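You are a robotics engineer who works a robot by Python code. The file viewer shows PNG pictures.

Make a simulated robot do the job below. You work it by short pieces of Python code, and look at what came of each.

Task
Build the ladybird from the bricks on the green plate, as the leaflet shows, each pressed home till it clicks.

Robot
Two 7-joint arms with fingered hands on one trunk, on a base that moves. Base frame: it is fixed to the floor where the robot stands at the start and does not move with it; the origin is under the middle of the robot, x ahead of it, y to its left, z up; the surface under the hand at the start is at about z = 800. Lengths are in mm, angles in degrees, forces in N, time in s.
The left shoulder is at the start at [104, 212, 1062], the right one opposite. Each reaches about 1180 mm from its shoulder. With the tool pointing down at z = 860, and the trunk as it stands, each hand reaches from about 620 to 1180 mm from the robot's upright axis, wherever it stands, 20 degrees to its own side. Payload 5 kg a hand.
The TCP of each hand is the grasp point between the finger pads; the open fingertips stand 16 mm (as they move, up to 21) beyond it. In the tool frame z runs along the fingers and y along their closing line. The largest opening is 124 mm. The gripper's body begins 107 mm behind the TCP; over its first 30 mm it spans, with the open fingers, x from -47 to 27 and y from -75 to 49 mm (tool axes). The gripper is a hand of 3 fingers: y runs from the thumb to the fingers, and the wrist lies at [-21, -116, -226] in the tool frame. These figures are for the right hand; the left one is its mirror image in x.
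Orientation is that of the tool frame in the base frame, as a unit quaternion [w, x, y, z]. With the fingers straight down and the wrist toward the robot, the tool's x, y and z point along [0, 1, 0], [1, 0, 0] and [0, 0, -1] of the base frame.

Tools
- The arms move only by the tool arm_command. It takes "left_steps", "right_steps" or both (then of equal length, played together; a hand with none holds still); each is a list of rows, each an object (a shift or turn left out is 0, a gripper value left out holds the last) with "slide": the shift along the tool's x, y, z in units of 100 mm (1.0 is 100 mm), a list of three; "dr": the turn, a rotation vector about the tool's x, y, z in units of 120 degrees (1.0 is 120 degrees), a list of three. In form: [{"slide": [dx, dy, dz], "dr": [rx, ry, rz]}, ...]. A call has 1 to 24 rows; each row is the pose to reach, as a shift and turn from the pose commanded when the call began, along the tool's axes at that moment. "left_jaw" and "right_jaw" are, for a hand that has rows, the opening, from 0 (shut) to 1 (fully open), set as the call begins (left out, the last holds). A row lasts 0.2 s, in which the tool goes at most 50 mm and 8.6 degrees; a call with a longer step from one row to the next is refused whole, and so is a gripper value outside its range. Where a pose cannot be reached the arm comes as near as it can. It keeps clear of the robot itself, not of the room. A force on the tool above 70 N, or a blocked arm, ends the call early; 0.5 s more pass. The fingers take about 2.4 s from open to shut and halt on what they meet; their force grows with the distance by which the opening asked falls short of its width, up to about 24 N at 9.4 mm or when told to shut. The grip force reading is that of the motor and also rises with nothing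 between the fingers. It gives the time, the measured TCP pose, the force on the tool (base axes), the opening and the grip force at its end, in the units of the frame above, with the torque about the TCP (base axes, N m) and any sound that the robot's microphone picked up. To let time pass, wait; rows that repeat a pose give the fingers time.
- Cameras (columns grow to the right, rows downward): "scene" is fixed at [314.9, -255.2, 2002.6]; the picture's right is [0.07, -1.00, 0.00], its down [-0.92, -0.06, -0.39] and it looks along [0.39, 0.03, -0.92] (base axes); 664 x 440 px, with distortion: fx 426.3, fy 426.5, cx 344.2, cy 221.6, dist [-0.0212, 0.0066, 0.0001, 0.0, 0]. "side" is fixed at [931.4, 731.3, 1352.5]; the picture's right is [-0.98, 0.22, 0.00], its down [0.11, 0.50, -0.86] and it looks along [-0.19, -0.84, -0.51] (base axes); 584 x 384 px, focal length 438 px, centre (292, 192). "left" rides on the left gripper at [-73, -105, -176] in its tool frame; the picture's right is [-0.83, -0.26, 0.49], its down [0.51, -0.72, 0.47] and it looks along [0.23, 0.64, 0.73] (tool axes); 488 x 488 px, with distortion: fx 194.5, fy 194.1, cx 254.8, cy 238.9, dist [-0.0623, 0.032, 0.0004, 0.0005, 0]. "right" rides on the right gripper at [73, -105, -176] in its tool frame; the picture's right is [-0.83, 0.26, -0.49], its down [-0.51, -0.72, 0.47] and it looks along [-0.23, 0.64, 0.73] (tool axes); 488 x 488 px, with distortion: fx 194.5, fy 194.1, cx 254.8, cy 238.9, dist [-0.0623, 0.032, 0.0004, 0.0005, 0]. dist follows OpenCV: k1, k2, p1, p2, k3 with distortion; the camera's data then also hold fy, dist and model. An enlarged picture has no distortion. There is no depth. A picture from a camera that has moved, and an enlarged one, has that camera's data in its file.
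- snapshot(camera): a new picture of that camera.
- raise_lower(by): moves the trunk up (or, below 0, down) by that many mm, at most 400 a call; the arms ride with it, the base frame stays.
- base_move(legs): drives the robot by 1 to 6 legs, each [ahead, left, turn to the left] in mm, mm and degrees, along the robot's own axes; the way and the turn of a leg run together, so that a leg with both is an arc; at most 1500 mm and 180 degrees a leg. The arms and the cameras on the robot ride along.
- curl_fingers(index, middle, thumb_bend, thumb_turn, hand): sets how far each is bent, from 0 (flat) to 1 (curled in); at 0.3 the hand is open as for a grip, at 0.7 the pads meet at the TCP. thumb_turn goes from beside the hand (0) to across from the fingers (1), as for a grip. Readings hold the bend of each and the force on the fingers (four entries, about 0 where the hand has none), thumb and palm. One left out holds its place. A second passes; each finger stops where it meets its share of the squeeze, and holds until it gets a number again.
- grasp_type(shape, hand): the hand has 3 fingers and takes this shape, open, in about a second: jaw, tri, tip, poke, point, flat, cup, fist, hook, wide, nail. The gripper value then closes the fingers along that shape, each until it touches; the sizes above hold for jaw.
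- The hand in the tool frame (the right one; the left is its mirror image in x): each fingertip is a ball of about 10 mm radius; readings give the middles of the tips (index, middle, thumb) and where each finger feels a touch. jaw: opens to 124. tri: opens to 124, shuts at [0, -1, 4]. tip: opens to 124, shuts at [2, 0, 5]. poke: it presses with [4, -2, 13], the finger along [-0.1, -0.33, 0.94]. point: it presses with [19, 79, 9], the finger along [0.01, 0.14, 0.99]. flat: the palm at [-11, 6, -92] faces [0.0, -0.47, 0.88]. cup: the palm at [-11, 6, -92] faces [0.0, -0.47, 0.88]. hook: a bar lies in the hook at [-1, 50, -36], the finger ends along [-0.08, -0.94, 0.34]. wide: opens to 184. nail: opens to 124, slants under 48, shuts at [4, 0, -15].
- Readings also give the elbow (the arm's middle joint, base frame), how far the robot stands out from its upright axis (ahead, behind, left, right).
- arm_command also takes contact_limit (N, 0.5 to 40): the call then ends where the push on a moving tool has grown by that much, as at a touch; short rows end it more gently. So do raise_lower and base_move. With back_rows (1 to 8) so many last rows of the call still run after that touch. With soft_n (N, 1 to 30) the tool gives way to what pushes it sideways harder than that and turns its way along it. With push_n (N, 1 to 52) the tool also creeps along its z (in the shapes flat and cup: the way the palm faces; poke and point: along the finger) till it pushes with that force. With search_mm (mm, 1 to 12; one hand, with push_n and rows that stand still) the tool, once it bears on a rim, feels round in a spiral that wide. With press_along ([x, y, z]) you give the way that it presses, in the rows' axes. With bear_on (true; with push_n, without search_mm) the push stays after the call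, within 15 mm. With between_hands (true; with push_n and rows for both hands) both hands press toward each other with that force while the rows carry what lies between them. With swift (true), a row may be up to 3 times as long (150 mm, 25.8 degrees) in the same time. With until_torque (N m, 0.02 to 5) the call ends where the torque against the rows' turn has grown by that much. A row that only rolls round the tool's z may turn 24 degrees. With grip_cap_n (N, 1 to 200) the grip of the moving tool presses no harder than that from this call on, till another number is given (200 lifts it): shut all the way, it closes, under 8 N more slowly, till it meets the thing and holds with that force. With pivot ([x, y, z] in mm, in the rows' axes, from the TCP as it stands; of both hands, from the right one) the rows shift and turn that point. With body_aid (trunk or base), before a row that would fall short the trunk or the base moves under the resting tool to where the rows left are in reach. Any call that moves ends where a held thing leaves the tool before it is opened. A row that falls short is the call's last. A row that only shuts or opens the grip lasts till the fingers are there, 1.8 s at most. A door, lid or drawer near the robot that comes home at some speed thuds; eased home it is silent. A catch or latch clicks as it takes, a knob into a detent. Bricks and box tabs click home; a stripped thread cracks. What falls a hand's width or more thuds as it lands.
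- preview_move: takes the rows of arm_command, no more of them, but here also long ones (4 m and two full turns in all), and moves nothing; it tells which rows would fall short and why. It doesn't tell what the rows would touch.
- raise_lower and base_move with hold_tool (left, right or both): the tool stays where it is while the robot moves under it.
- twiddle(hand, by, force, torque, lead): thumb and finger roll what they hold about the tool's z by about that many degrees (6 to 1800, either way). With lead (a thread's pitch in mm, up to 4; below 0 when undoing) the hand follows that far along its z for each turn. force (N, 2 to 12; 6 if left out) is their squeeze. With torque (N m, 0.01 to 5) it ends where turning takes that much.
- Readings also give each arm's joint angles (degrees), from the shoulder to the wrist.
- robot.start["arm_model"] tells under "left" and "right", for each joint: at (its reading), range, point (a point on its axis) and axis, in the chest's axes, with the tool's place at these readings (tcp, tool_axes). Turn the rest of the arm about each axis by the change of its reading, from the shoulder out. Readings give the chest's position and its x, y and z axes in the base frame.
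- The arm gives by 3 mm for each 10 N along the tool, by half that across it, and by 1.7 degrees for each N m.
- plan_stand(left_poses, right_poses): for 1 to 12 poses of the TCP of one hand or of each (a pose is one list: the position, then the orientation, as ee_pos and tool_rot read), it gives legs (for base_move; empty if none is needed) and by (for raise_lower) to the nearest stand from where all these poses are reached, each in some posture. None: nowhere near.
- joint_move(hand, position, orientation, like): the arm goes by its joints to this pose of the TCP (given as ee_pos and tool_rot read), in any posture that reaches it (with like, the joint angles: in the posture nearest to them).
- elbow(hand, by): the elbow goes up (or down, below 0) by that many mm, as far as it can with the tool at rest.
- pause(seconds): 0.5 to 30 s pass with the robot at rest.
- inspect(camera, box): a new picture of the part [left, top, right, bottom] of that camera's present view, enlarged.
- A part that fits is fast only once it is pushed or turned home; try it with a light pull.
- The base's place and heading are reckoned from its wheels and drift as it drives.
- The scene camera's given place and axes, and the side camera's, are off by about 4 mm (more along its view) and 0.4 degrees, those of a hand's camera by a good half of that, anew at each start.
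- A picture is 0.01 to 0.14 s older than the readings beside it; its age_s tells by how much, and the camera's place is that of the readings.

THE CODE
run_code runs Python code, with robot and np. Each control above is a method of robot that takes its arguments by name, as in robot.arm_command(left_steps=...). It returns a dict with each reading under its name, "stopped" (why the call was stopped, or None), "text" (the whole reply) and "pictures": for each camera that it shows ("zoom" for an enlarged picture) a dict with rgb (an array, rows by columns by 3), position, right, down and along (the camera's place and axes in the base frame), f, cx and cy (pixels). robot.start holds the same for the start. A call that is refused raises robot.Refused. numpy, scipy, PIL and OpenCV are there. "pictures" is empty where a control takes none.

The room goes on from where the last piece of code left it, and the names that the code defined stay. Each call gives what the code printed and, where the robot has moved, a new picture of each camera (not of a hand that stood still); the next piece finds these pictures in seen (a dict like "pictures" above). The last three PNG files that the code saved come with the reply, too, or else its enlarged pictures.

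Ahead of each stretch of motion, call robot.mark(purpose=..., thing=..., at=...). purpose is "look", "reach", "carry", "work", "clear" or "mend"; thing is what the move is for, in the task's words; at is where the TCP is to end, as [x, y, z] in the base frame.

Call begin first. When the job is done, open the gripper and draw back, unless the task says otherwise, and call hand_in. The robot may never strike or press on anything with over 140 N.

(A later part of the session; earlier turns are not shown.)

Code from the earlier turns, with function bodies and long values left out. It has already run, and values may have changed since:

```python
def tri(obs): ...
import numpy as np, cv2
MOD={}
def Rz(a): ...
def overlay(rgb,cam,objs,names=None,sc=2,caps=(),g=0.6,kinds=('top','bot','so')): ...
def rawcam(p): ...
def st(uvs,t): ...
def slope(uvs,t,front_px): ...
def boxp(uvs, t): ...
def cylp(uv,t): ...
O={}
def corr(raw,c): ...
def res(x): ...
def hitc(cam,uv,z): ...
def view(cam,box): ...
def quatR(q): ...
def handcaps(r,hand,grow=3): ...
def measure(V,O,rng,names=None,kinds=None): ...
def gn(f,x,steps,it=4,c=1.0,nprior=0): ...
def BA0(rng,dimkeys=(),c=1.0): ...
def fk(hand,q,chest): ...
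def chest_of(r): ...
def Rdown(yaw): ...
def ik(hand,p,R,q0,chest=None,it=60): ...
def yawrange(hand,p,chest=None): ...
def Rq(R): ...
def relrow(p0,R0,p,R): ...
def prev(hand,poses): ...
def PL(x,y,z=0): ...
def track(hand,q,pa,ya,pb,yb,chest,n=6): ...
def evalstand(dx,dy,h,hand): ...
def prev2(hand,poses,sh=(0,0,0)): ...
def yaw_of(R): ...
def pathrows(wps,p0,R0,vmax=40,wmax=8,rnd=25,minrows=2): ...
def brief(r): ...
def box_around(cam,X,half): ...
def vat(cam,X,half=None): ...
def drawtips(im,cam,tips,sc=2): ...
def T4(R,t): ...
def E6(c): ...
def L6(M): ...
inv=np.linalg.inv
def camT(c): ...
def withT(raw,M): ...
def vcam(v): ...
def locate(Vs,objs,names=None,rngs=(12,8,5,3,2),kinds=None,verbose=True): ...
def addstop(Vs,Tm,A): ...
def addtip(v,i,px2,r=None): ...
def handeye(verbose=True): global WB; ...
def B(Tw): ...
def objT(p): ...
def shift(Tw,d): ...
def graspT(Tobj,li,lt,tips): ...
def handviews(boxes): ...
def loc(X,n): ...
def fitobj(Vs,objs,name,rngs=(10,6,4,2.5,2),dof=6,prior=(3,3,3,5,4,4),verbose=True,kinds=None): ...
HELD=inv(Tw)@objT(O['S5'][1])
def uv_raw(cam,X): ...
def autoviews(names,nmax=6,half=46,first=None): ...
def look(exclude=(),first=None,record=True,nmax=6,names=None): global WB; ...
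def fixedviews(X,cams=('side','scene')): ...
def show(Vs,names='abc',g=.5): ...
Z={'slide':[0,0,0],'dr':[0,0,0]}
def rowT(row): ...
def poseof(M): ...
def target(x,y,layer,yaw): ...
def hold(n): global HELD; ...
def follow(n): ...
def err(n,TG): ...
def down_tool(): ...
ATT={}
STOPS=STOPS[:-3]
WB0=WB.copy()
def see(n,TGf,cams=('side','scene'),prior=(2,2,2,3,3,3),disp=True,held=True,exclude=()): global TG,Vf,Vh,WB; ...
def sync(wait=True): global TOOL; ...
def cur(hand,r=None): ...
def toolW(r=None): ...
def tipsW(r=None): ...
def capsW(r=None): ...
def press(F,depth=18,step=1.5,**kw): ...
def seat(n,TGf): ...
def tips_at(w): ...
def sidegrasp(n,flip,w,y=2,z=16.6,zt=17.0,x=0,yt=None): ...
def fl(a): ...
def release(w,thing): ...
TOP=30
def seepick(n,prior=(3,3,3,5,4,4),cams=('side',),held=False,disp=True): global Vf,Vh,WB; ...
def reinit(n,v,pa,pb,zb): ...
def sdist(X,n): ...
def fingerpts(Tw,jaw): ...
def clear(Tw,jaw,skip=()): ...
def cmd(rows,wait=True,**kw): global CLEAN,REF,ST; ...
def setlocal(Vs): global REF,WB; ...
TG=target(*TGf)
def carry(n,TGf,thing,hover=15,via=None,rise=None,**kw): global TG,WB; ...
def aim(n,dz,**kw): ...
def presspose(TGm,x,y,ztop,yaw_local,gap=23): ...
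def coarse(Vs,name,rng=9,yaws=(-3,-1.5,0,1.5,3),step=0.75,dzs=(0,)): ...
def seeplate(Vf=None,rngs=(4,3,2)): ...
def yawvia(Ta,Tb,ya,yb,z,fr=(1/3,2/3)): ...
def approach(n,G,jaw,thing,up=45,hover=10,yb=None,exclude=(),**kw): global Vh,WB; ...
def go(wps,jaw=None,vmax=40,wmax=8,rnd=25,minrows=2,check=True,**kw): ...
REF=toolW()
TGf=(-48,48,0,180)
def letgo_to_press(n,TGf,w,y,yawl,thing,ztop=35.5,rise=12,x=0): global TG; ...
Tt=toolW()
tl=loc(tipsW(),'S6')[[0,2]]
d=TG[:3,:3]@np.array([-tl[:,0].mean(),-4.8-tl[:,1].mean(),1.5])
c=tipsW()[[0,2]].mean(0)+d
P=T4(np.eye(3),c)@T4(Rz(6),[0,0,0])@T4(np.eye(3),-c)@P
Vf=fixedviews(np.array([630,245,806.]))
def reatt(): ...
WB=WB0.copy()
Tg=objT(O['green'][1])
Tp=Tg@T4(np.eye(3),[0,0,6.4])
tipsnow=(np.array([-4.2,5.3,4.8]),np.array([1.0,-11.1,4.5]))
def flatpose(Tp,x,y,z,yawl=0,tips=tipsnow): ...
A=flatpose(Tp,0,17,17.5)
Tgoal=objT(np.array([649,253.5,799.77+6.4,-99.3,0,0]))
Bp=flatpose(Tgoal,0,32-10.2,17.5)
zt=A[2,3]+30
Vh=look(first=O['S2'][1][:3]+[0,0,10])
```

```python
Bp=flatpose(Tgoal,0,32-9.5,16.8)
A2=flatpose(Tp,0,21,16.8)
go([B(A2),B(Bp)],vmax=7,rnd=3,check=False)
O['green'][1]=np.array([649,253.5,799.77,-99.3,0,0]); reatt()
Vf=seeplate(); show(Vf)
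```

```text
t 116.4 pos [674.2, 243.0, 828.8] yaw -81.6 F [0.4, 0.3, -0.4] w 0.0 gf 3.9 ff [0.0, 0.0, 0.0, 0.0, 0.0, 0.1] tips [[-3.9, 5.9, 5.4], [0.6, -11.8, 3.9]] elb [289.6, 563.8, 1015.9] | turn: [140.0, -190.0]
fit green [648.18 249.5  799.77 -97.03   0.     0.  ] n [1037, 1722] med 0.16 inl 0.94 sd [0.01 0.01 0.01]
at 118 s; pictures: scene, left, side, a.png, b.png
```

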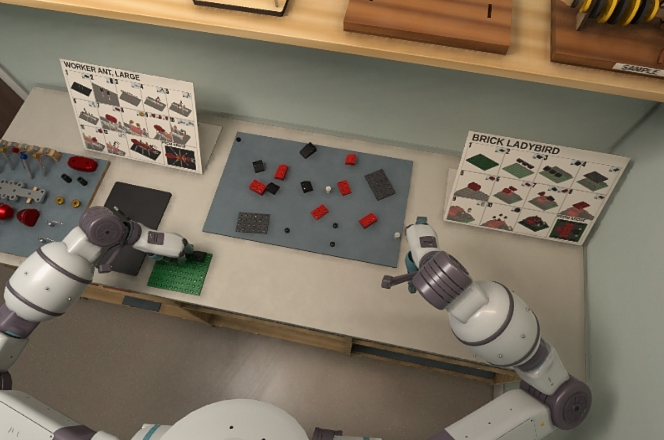

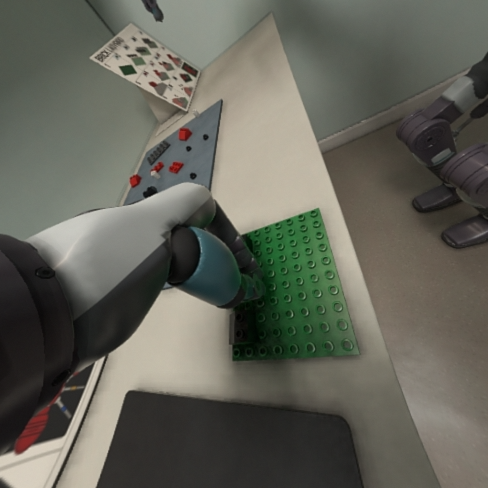

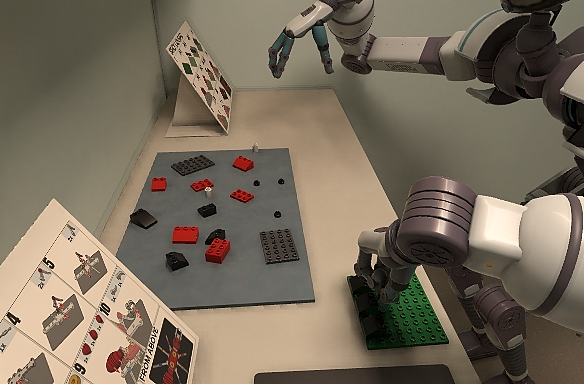

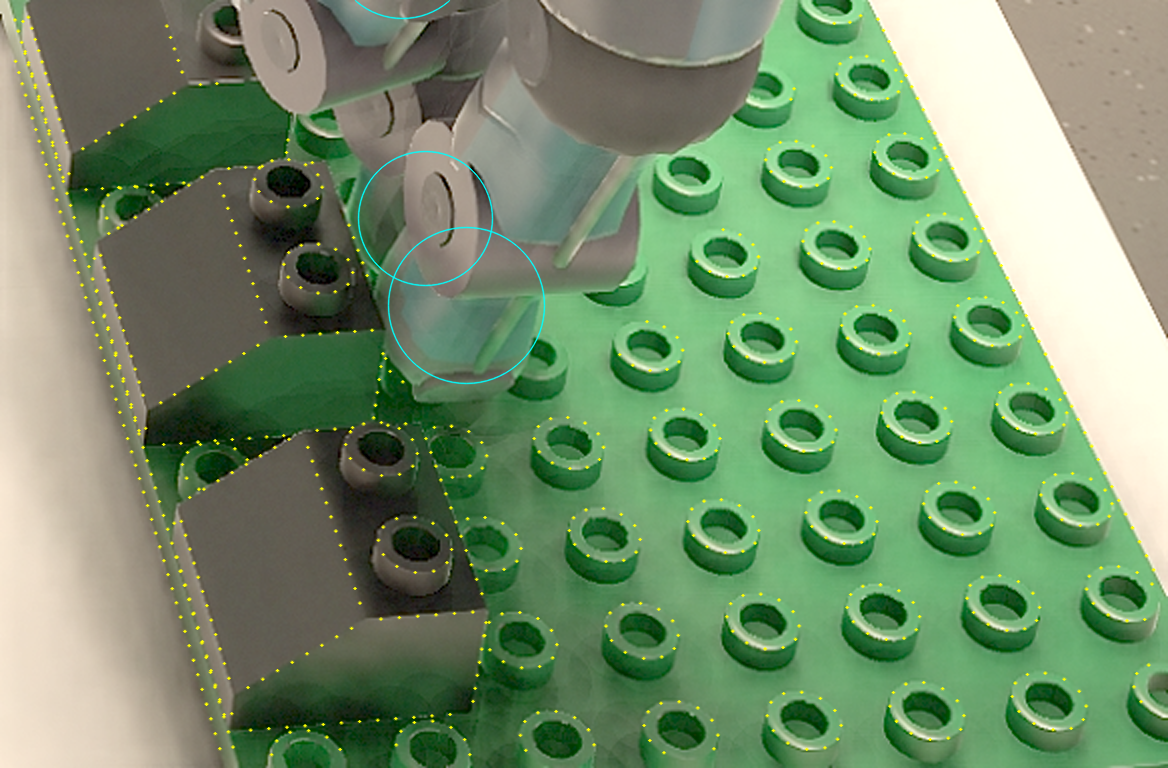

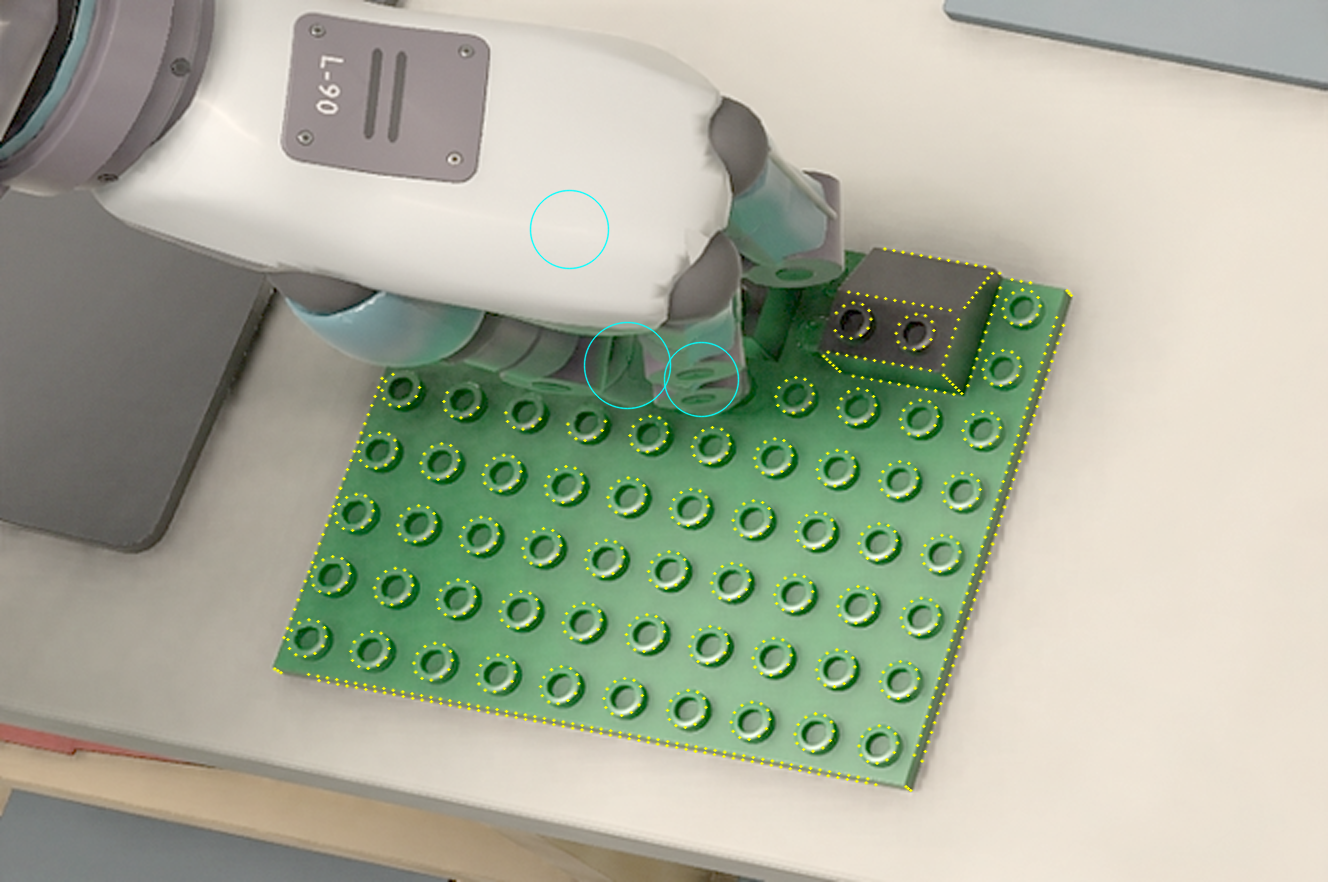

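```python
def approach(n,G,jaw,thing,up=45,hover=10,yb=None,exclude=(),off=(0,0),dolook=True,**kw):
    global WB,Vh
    Tw=REF if REF is not None else toolW(); WB=WB0.copy(); zt=max(Tw[2,3]+30,G[2,3]+up,O['green'][1][2]+TOP+45)
    robot.mark(purpose='reach',thing=thing,at=fl(B(G)[0]))
    via=yawvia(Tw,G,yb[0],yb[1],zt) if yb else []
    w=[B(shift(Tw,(off[0],off[1],zt-Tw[2,3])))]+[B(v) for v in via]+[B(shift(G,(0,0,zt-G[2,3]))),B(shift(G,(0,0,hover)))]
    go(w,jaw=jaw/124,**kw); seeplate()
    if dolook: Vh=look(first=O[n][1][:3]+[0,0,MOD[O[n][0]]['H']*.7],exclude=exclude)
    print('tips',loc(tipsW(),n)[[0,2]].round(1).tolist(),'to go',G[:3,3]-toolW()[:3,3])
G=sidegrasp('S4',False,31.6,y=1.5,z=16.7,zt=16.7); print(yaw_of(G[:3,:3]),clear(G,42,skip=['S4']))
approach('S4',G,42,'black slope',off=(-8,0)); show([Vh[0]])
```

```text
25.427613968468624 {}
t 121.5 pos [938.5, -100.9, 837.8] yaw 25.5 F [0.9, 0.4, -0.1] w 41.3 gf 0.0 ff [0.0, 0.0, 0.0, 0.0, 0.1, 0.1] tips [[-0.9, 31.2, 4.7], [0.0, -32.4, 3.4]] elb [596.4, 241.9, 992.3] | turn: [170.0, -110.0]
fit green [648.16 249.5  799.77 -97.05   0.     0.  ] n [1493, 1239] med 0.16 inl 0.93 sd [0.01 0.01 0.01]
locate n 1644 med 0.28 inl 0.82 [ 0.01 -0.07  0.06  0.4   0.44  0.32]
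tips [[31.7, 4.3, 26.4], [-31.9, 2.9, 26.0]] to go [ 0.33 -1.95 -8.94]
at 122 s; pictures: scene, left, side, a.png
```

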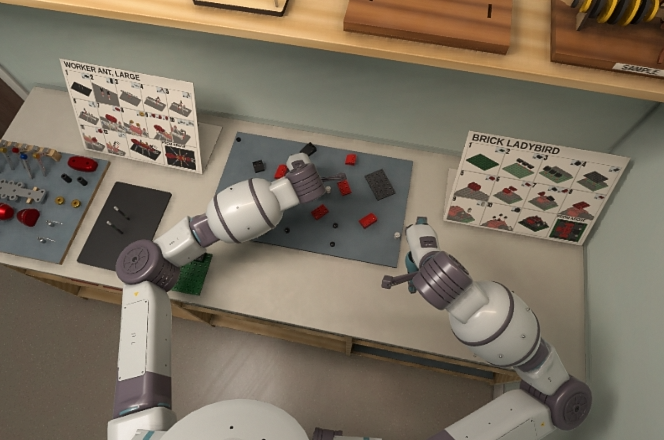

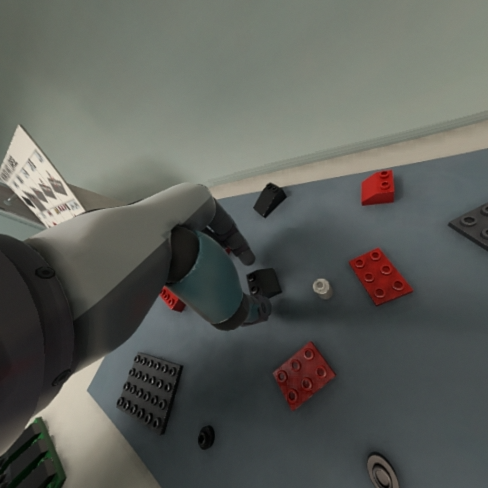

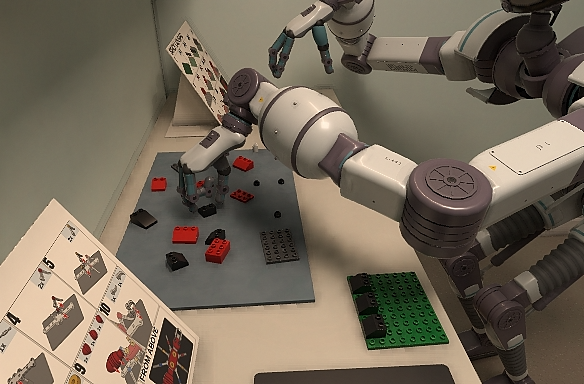

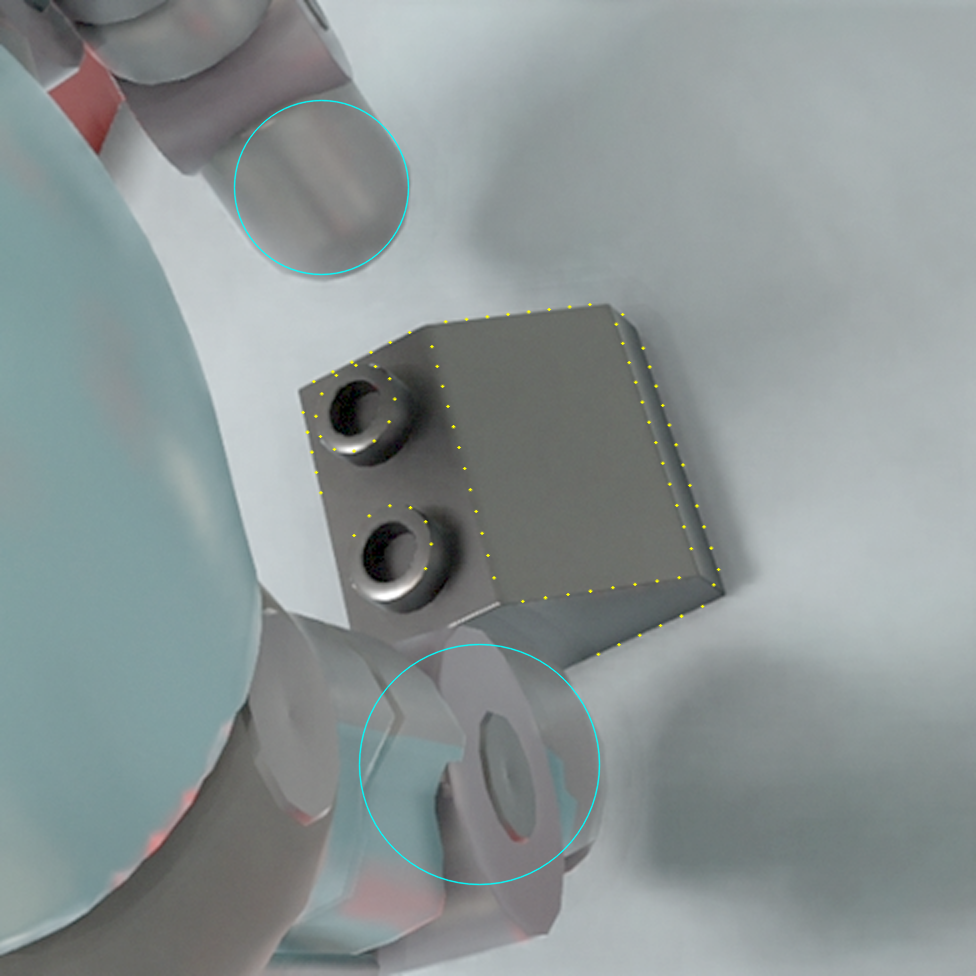

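```python
G=sidegrasp('S4',False,31.6,y=1.0,z=16.7,zt=16.7)
go([B(G)],vmax=8,check=False)
cmd([Z],left_jaw=25/124,grip_cap_n=4)
seepick('S4')
```

```text
t 122.3 pos [941.0, -103.4, 830.0] yaw 25.5 F [0.8, 0.4, -0.1] w 41.3 gf 0.0 ff [0.0, 0.1, 0.0, 0.1, 0.0, 0.1] tips [[-0.9, 31.2, 4.7], [0.0, -32.4, 3.4]] elb [598.8, 240.0, 993.3] | turn: [170.0, -100.0]
t 123.6 pos [940.6, -103.0, 830.0] yaw 25.4 F [-1.2, 0.0, 0.6] w 26.1 gf 4.6 ff [3.8, 0.1, 0.1, 0.0, 3.9, 0.0] tips [[-2.3, 22.2, 5.5], [0.5, -26.4, 3.3]] elb [599.0, 239.2, 997.1] | left_mean force: [0.03, -0.03, 0.18] / left_touch: [[-2.0, 14.1, 4.9], -, [-1.0, -17.6, 4.2]] / turn: [170.0, -100.0]
locate n 1556 med 0.29 inl 0.80 [ 0.09 -0.02 -0.09 -0.13  0.92  0.61]
fit S4 [938.19 -99.74 807.62  22.72   0.14  -0.1 ] n [65, 104] med 0.15 inl 0.94 sd [0.08 0.1  0.09 0.23 0.39 0.3 ]
tips [[23.6, 0.2, 17.2], [-25.1, 0.7, 18.2]]
at 124 s; pictures: scene, left, side, a.png, b.png
```

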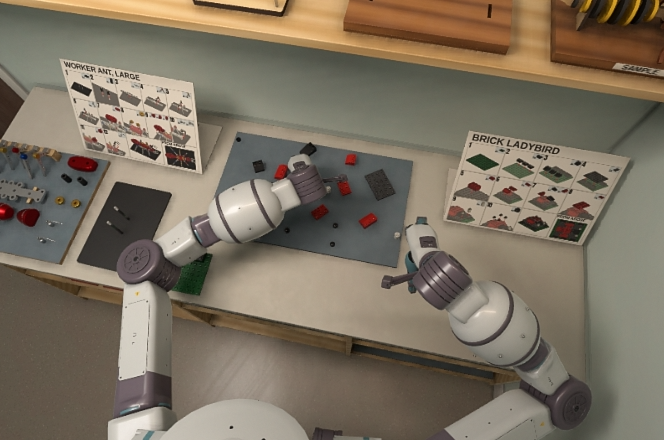

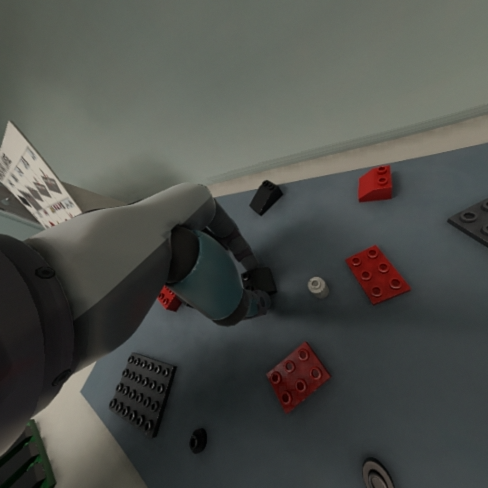

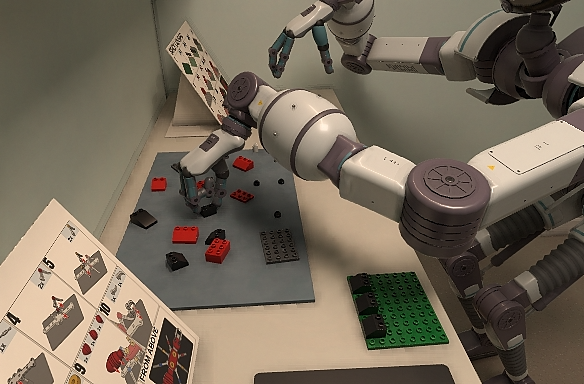

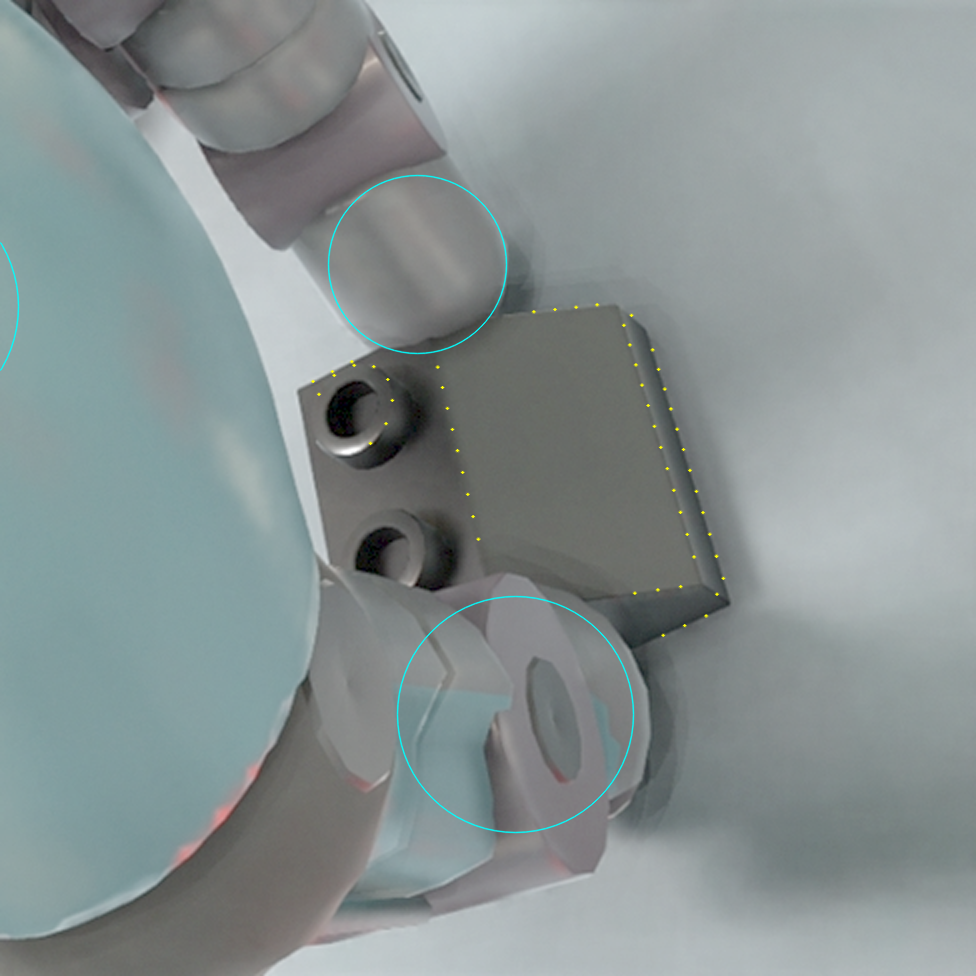

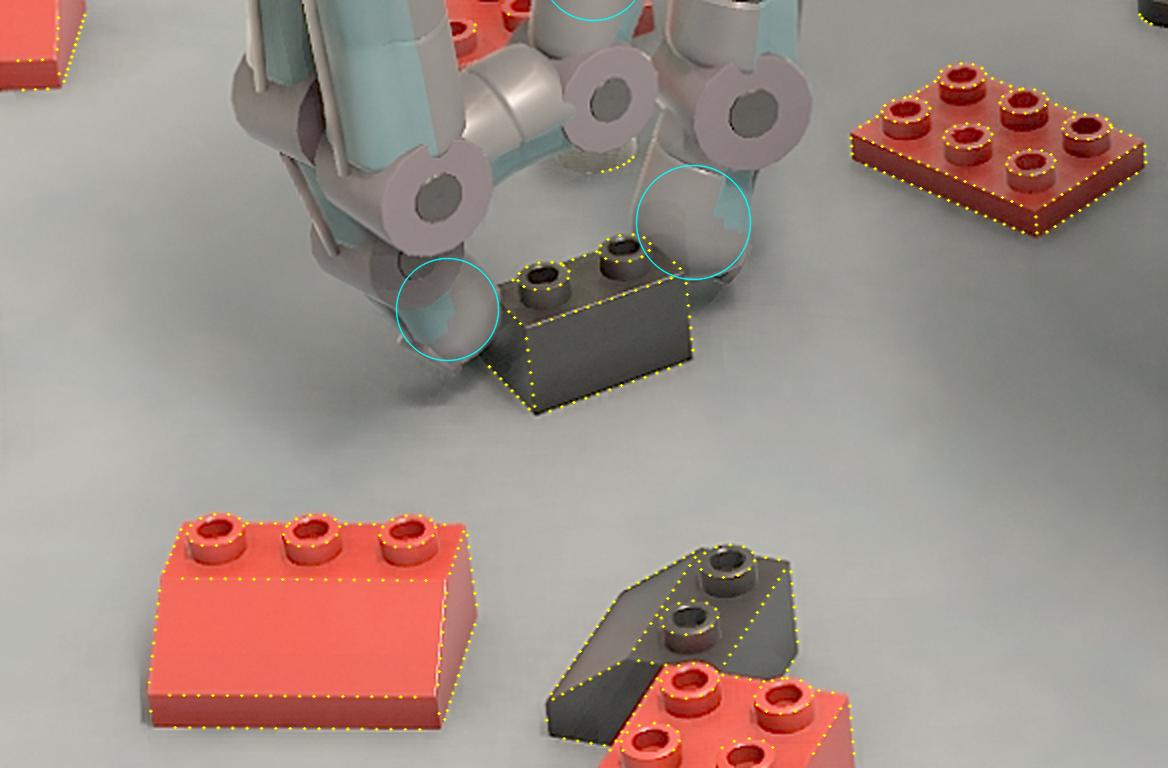

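```python
TGf=(48,-48,0,0)
r=carry('S4',TGf,'black slope',hover=12)
e=see('S4',TGf,prior=(3,3,3,3,3,3))
```

```text
t 127.7 pos [597.2, 201.1, 842.5] yaw -94.4 F [0.0, 0.8, 0.5] w 26.7 gf 4.0 ff [3.7, 0.0, 0.0, 0.1, 3.7, 0.1] tips [[-2.6, 22.2, 5.3], [0.5, -26.4, 3.3]] elb [268.0, 572.7, 1022.1] | left_touch: [[-2.1, 14.3, 5.0], -, [-1.5, -16.6, 3.4]] / turn: [140.0, -100.0]
fit green [648.18 249.5  799.77 -97.03   0.     0.  ] n [1429, 625] med 0.17 inl 0.94 sd [0.01 0.01 0.01]
locate n 2379 med 0.23 inl 0.90 [-0.04 -0.04  0.1  -0.08  0.17 -0.18]
fit S4 [593.62 206.73 819.86 -96.74   1.05   0.34] n [62, 92, 37] med 0.16 inl 0.91 sd [0.06 0.1  0.1  0.18 0.32 0.25]
ERR [ 1.12 -0.91 13.69  0.29 -0.46  1.  ] tips [[23.7, -0.3, 18.0], [-25.1, 0.8, 18.2]]
at 128 s; pictures: scene, left, side, a.png, b.png, c.png
```

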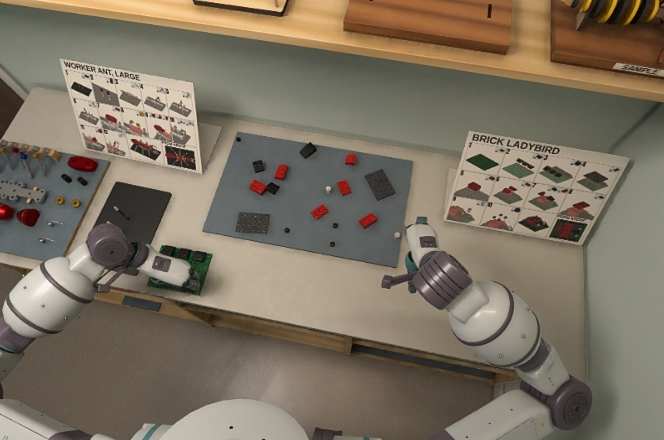

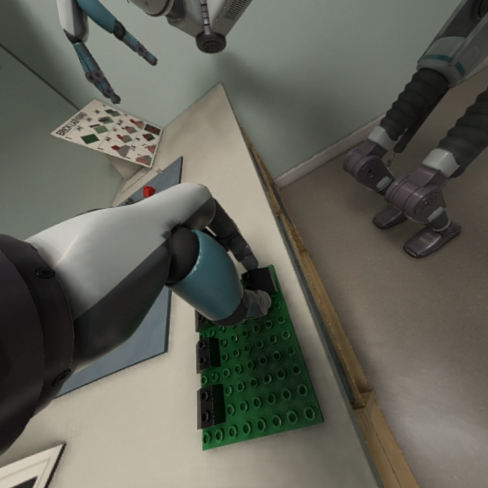

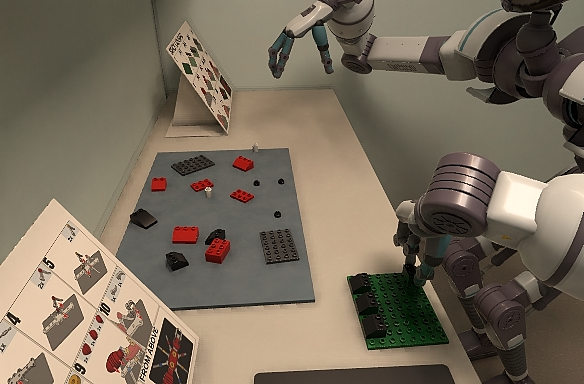

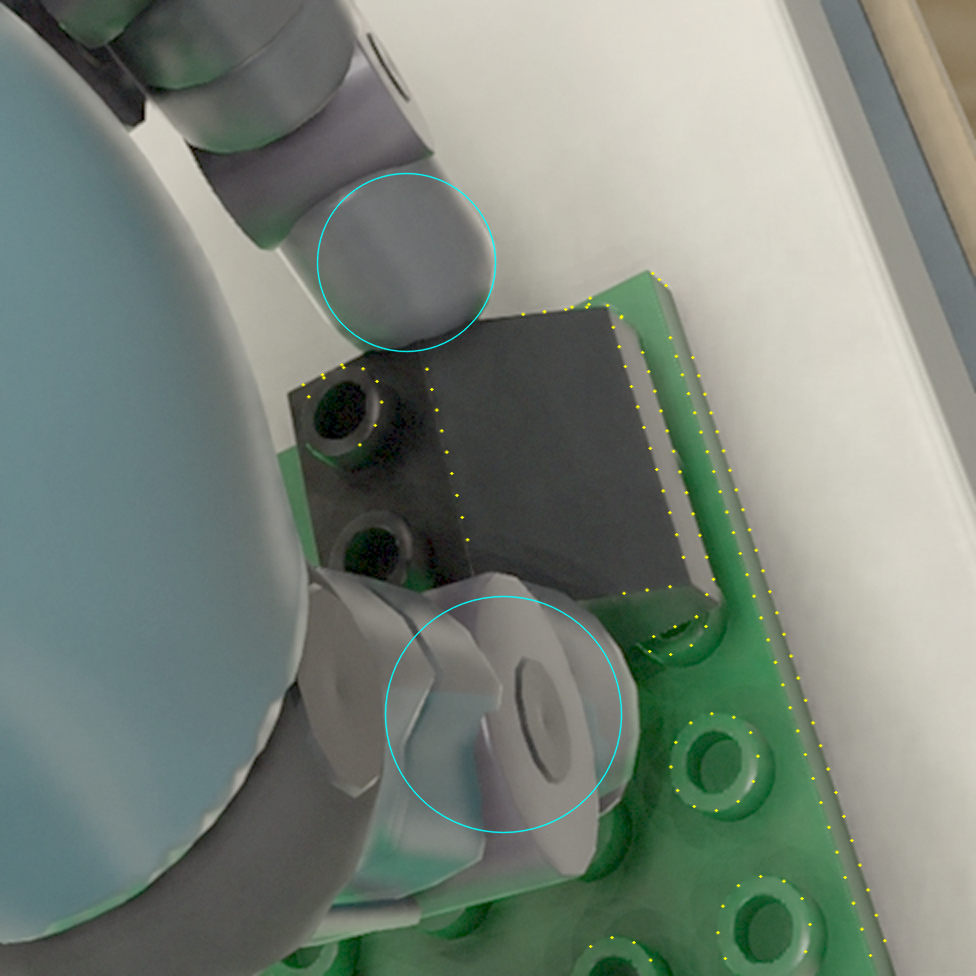

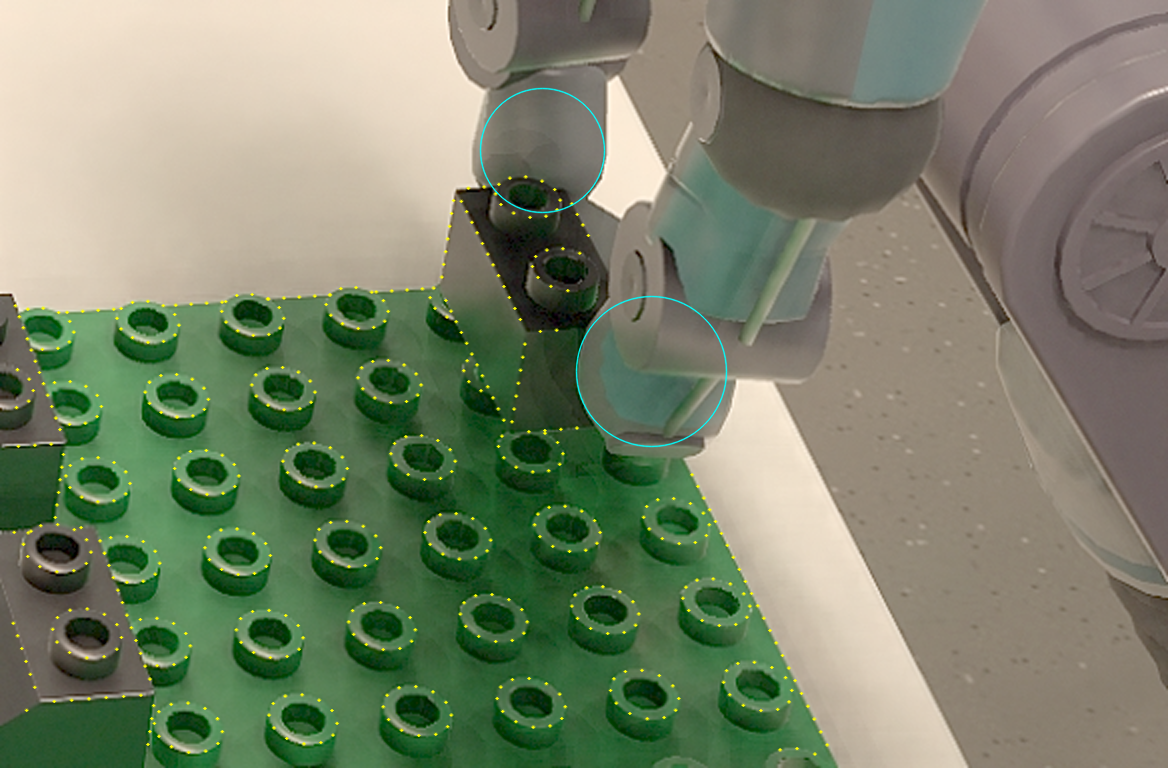

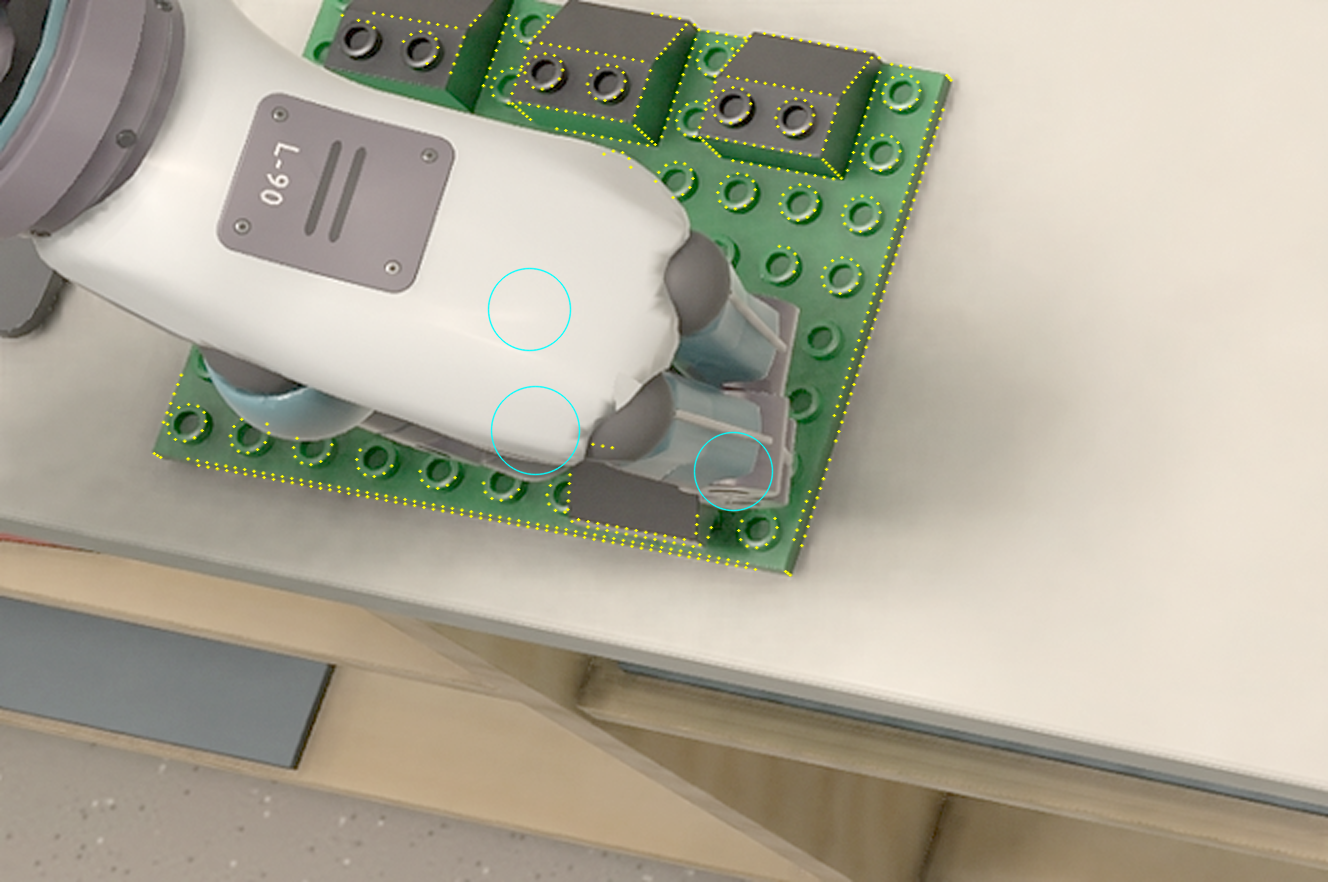

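```python
go([B(shift(TG,(0,0,6))@inv(HELD)),B(shift(TG,(0,0,2.0))@inv(HELD))],vmax=5,rnd=2,check=False)
O['S4'][1]=poseof(shift(TG,(0,0,3.2)))
e=see('S4',TGf,held=False,disp=False)
```

```text
t 128.7 pos [597.6, 201.3, 833.5] yaw -94.4 F [-0.5, -0.5, 3.4] w 26.6 gf 4.0 ff [4.5, 0.0, 0.0, 0.0, 4.2, 0.1] tips [[-2.6, 22.2, 5.3], [0.5, -26.4, 3.3]] elb [264.3, 573.8, 1020.5] | left_touch: [[-2.6, 14.7, 5.2], -, [-0.6, -17.3, 3.8]] / turn: [140.0, -100.0]
fit green [648.18 249.5  799.77 -97.03   0.     0.  ] n [1368, 611] med 0.17 inl 0.93 sd [0.01 0.01 0.02]
locate n 2694 med 0.23 inl 0.90 [-0.    0.07  0.   -0.05 -0.36 -0.15]
fit S4 [594.28 206.31 810.23 -96.66   0.34   0.13] n [71, 89, 36] med 0.18 inl 0.90 sd [0.07 0.11 0.09 0.18 0.33 0.26]
ERR [ 1.46 -0.21  4.06  0.38 -0.17  0.32] tips [[23.4, -0.3, 17.7], [-25.3, 0.9, 17.4]]
at 129 s; pictures: scene, left, side, 971_zoom.png, 973_zoom.png, 975_zoom.png
```

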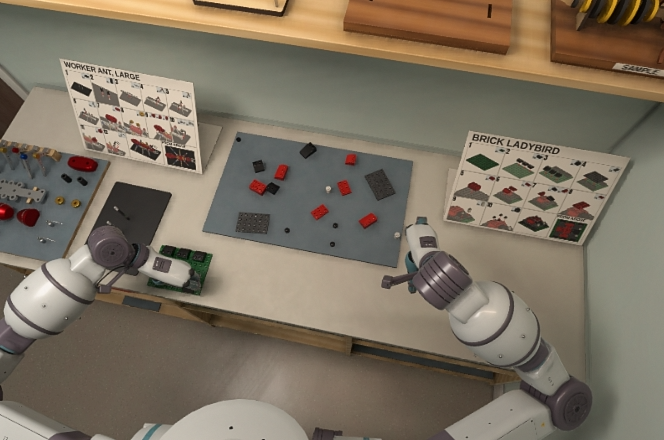

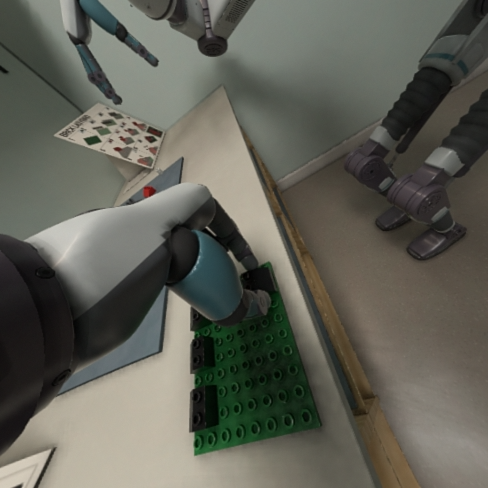

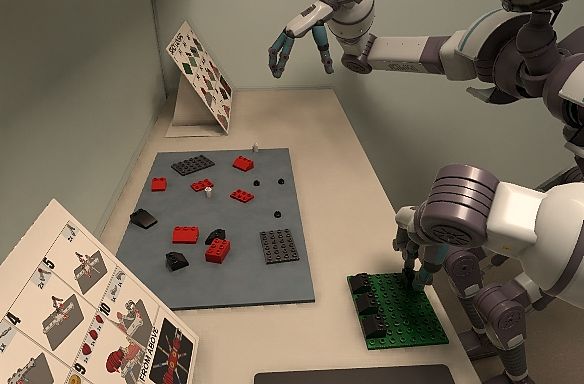

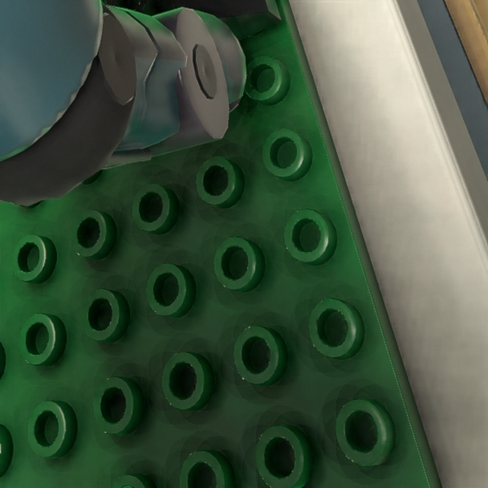

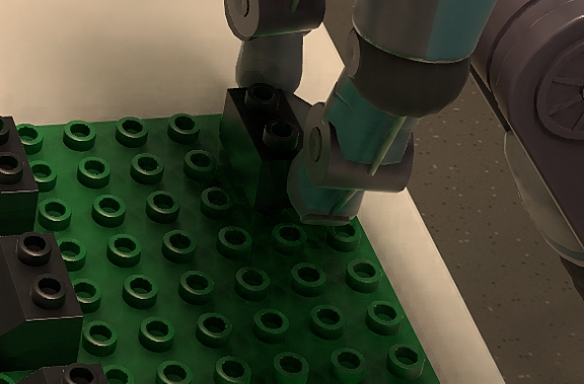

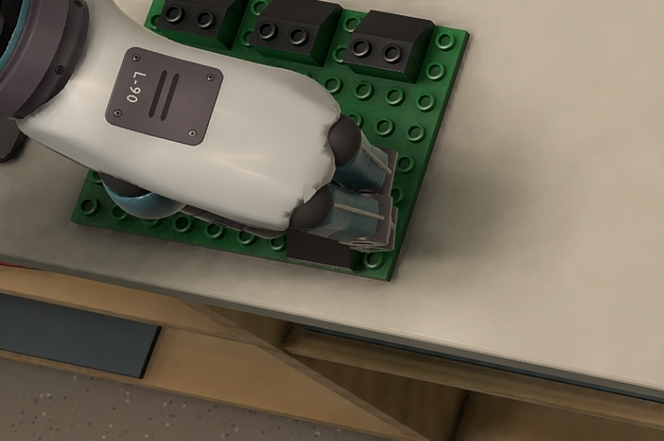

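```python
def nudge(dl,lift=1.5,down=0,dyaw=0):
    d=TG[:3,:3]@np.array([dl[0],dl[1],0.]); c=TG[:3,3]
    Rr=T4(np.eye(3),c)@T4(Rz(dyaw),[0,0,0])@T4(np.eye(3),-c); A=Rr@REF
    p0,R0=B(REF); rows=[relrow(p0,R0,*B(shift(REF,(0,0,lift)))),relrow(p0,R0,*B(shift(A,d+[0,0,lift]))),relrow(p0,R0,*B(shift(A,d+[0,0,-down])))]
    return cmd(rows)
nudge((-1.6,0.2),lift=2,down=0.3)
O['S4'][1]=poseof(shift(TG,(0,0,3.2)))
e=see('S4',TGf,held=False,disp=False)
```

```text
t 129.5 pos [597.8, 203.2, 832.7] yaw -94.4 F [-0.5, -0.6, 1.6] w 26.6 gf 4.1 ff [4.6, 0.0, 0.0, 0.1, 3.7, 0.0] tips [[-2.6, 22.2, 5.3], [0.5, -26.4, 3.3]] elb [264.3, 573.8, 1020.5] | left_touch: [[-1.6, 13.9, 5.4], -, [-0.8, -17.4, 3.1]] / turn: [140.0, -110.0]
fit green [648.56 249.72 799.77 -96.83   0.     0.  ] n [1347, 630] med 0.18 inl 0.93 sd [0.01 0.01 0.02]
locate n 2142 med 0.24 inl 0.91 [ 0.07  0.08  0.04 -0.1   0.36  0.1 ]
fit S4 [595.13 207.71 809.57 -96.87  -0.43   0.58] n [66, 91, 34] med 0.14 inl 0.93 sd [0.07 0.11 0.1  0.18 0.34 0.27]
ERR [ 0.08 -0.05  3.4  -0.04 -0.52 -0.49] tips [[23.3, -0.3, 17.6], [-25.4, 0.7, 18.0]]
at 130 s; pictures: scene, side, 990_zoom.png, 992_zoom.png, 994_zoom.png
```

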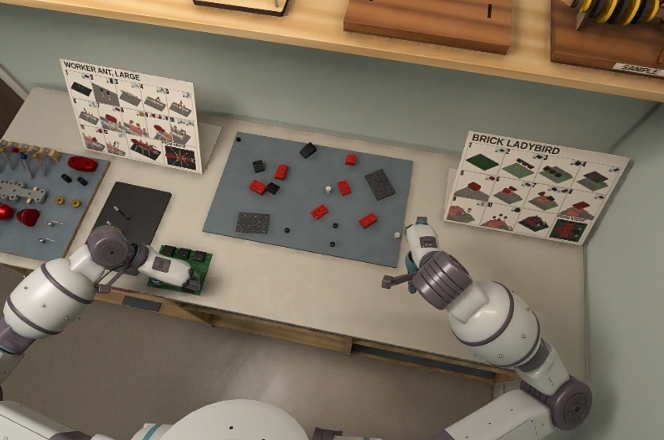

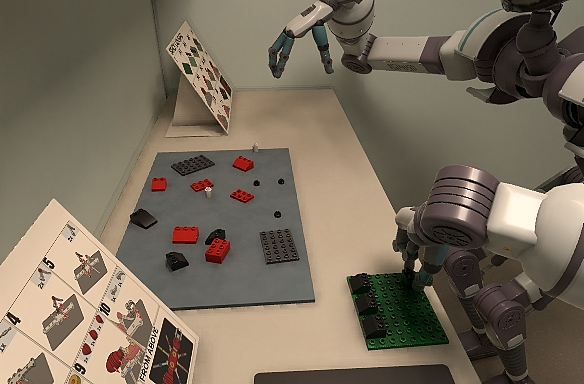

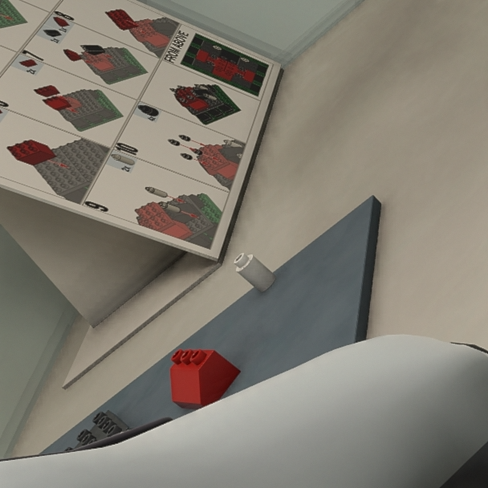

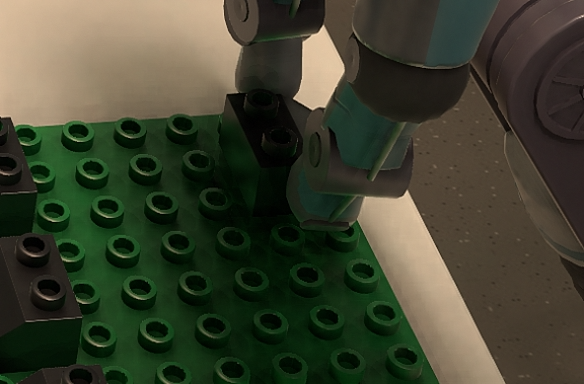

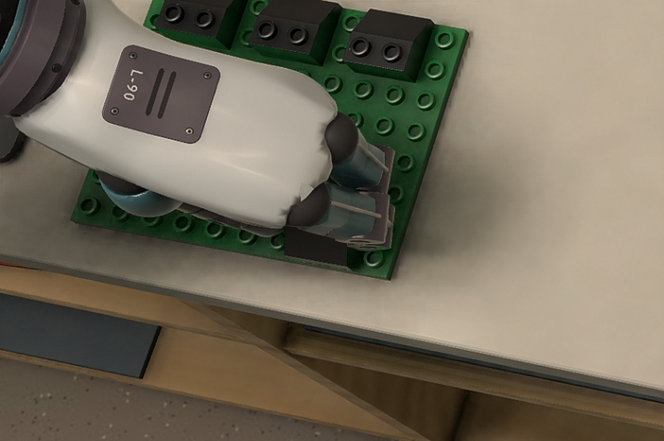

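```python
robot.mark(purpose='work',thing='black slope',at=fl(cur('left')[0]-[0,0,3.4]))
cmd([{'slide':[a*0.015 for a in down_tool()],'dr':[0,0,0]}]*2,left_jaw=0,grip_cap_n=18,wait=False)
r=press(32,depth=27,step=3)
O['S4'][1]=poseof(TG)
e=see('S4',TGf,held=False)
```

```text
t 130.4 pos [599.1, 203.2, 831.3] yaw -94.4 F [0.8, -0.2, 4.3] w 26.7 gf 18.1 ff [16.8, 0.0, 0.0, 0.0, 16.8, 0.0] tips [[-2.2, 21.3, 5.2], [0.1, -24.5, 3.1]] elb [264.3, 573.8, 1020.5] | left_touch: [[-1.6, 14.1, 5.4], -, [-0.1, -16.8, 3.5]] / turn: [140.0, -100.0]
t 132.5 pos [599.0, 204.1, 825.9] yaw -94.2 F [2.3, -0.2, 6.0] w 26.8 gf 18.0 ff [16.4, 0.0, 0.0, 0.0, 17.8, 0.0] tips [[-2.2, 21.3, 5.2], [0.5, -24.9, 2.8]] elb [264.3, 572.2, 1016.2] STOPPED:stopped in row 8 (left hand): force | left_touch: [[-2.4, 13.8, 4.1], -, [0.0, -17.9, 3.8]] / turn: [140.0, -110.0] / heard: click
fit green [650.23 250.19 799.77 -97.3    0.     0.  ] n [1341, 575] med 0.17 inl 0.95 sd [0.01 0.01 0.02]
locate n 2148 med 0.25 inl 0.90 [-0.11 -0.07 -0.03 -0.51 -0.4   0.79]
fit S4 [596.45 208.62 806.05 -97.53  -0.14   0.  ] n [56, 88, 34] med 0.17 inl 0.93 sd [0.08 0.11 0.1  0.19 0.34 0.29]
ERR [ 0.08 -0.06 -0.12 -0.23  0.01 -0.14] tips [[22.6, -0.1, 16.0], [-23.7, -0.1, 16.8]]
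at 132 s; pictures: scene, left, side, a.png, b.png, c.png
```

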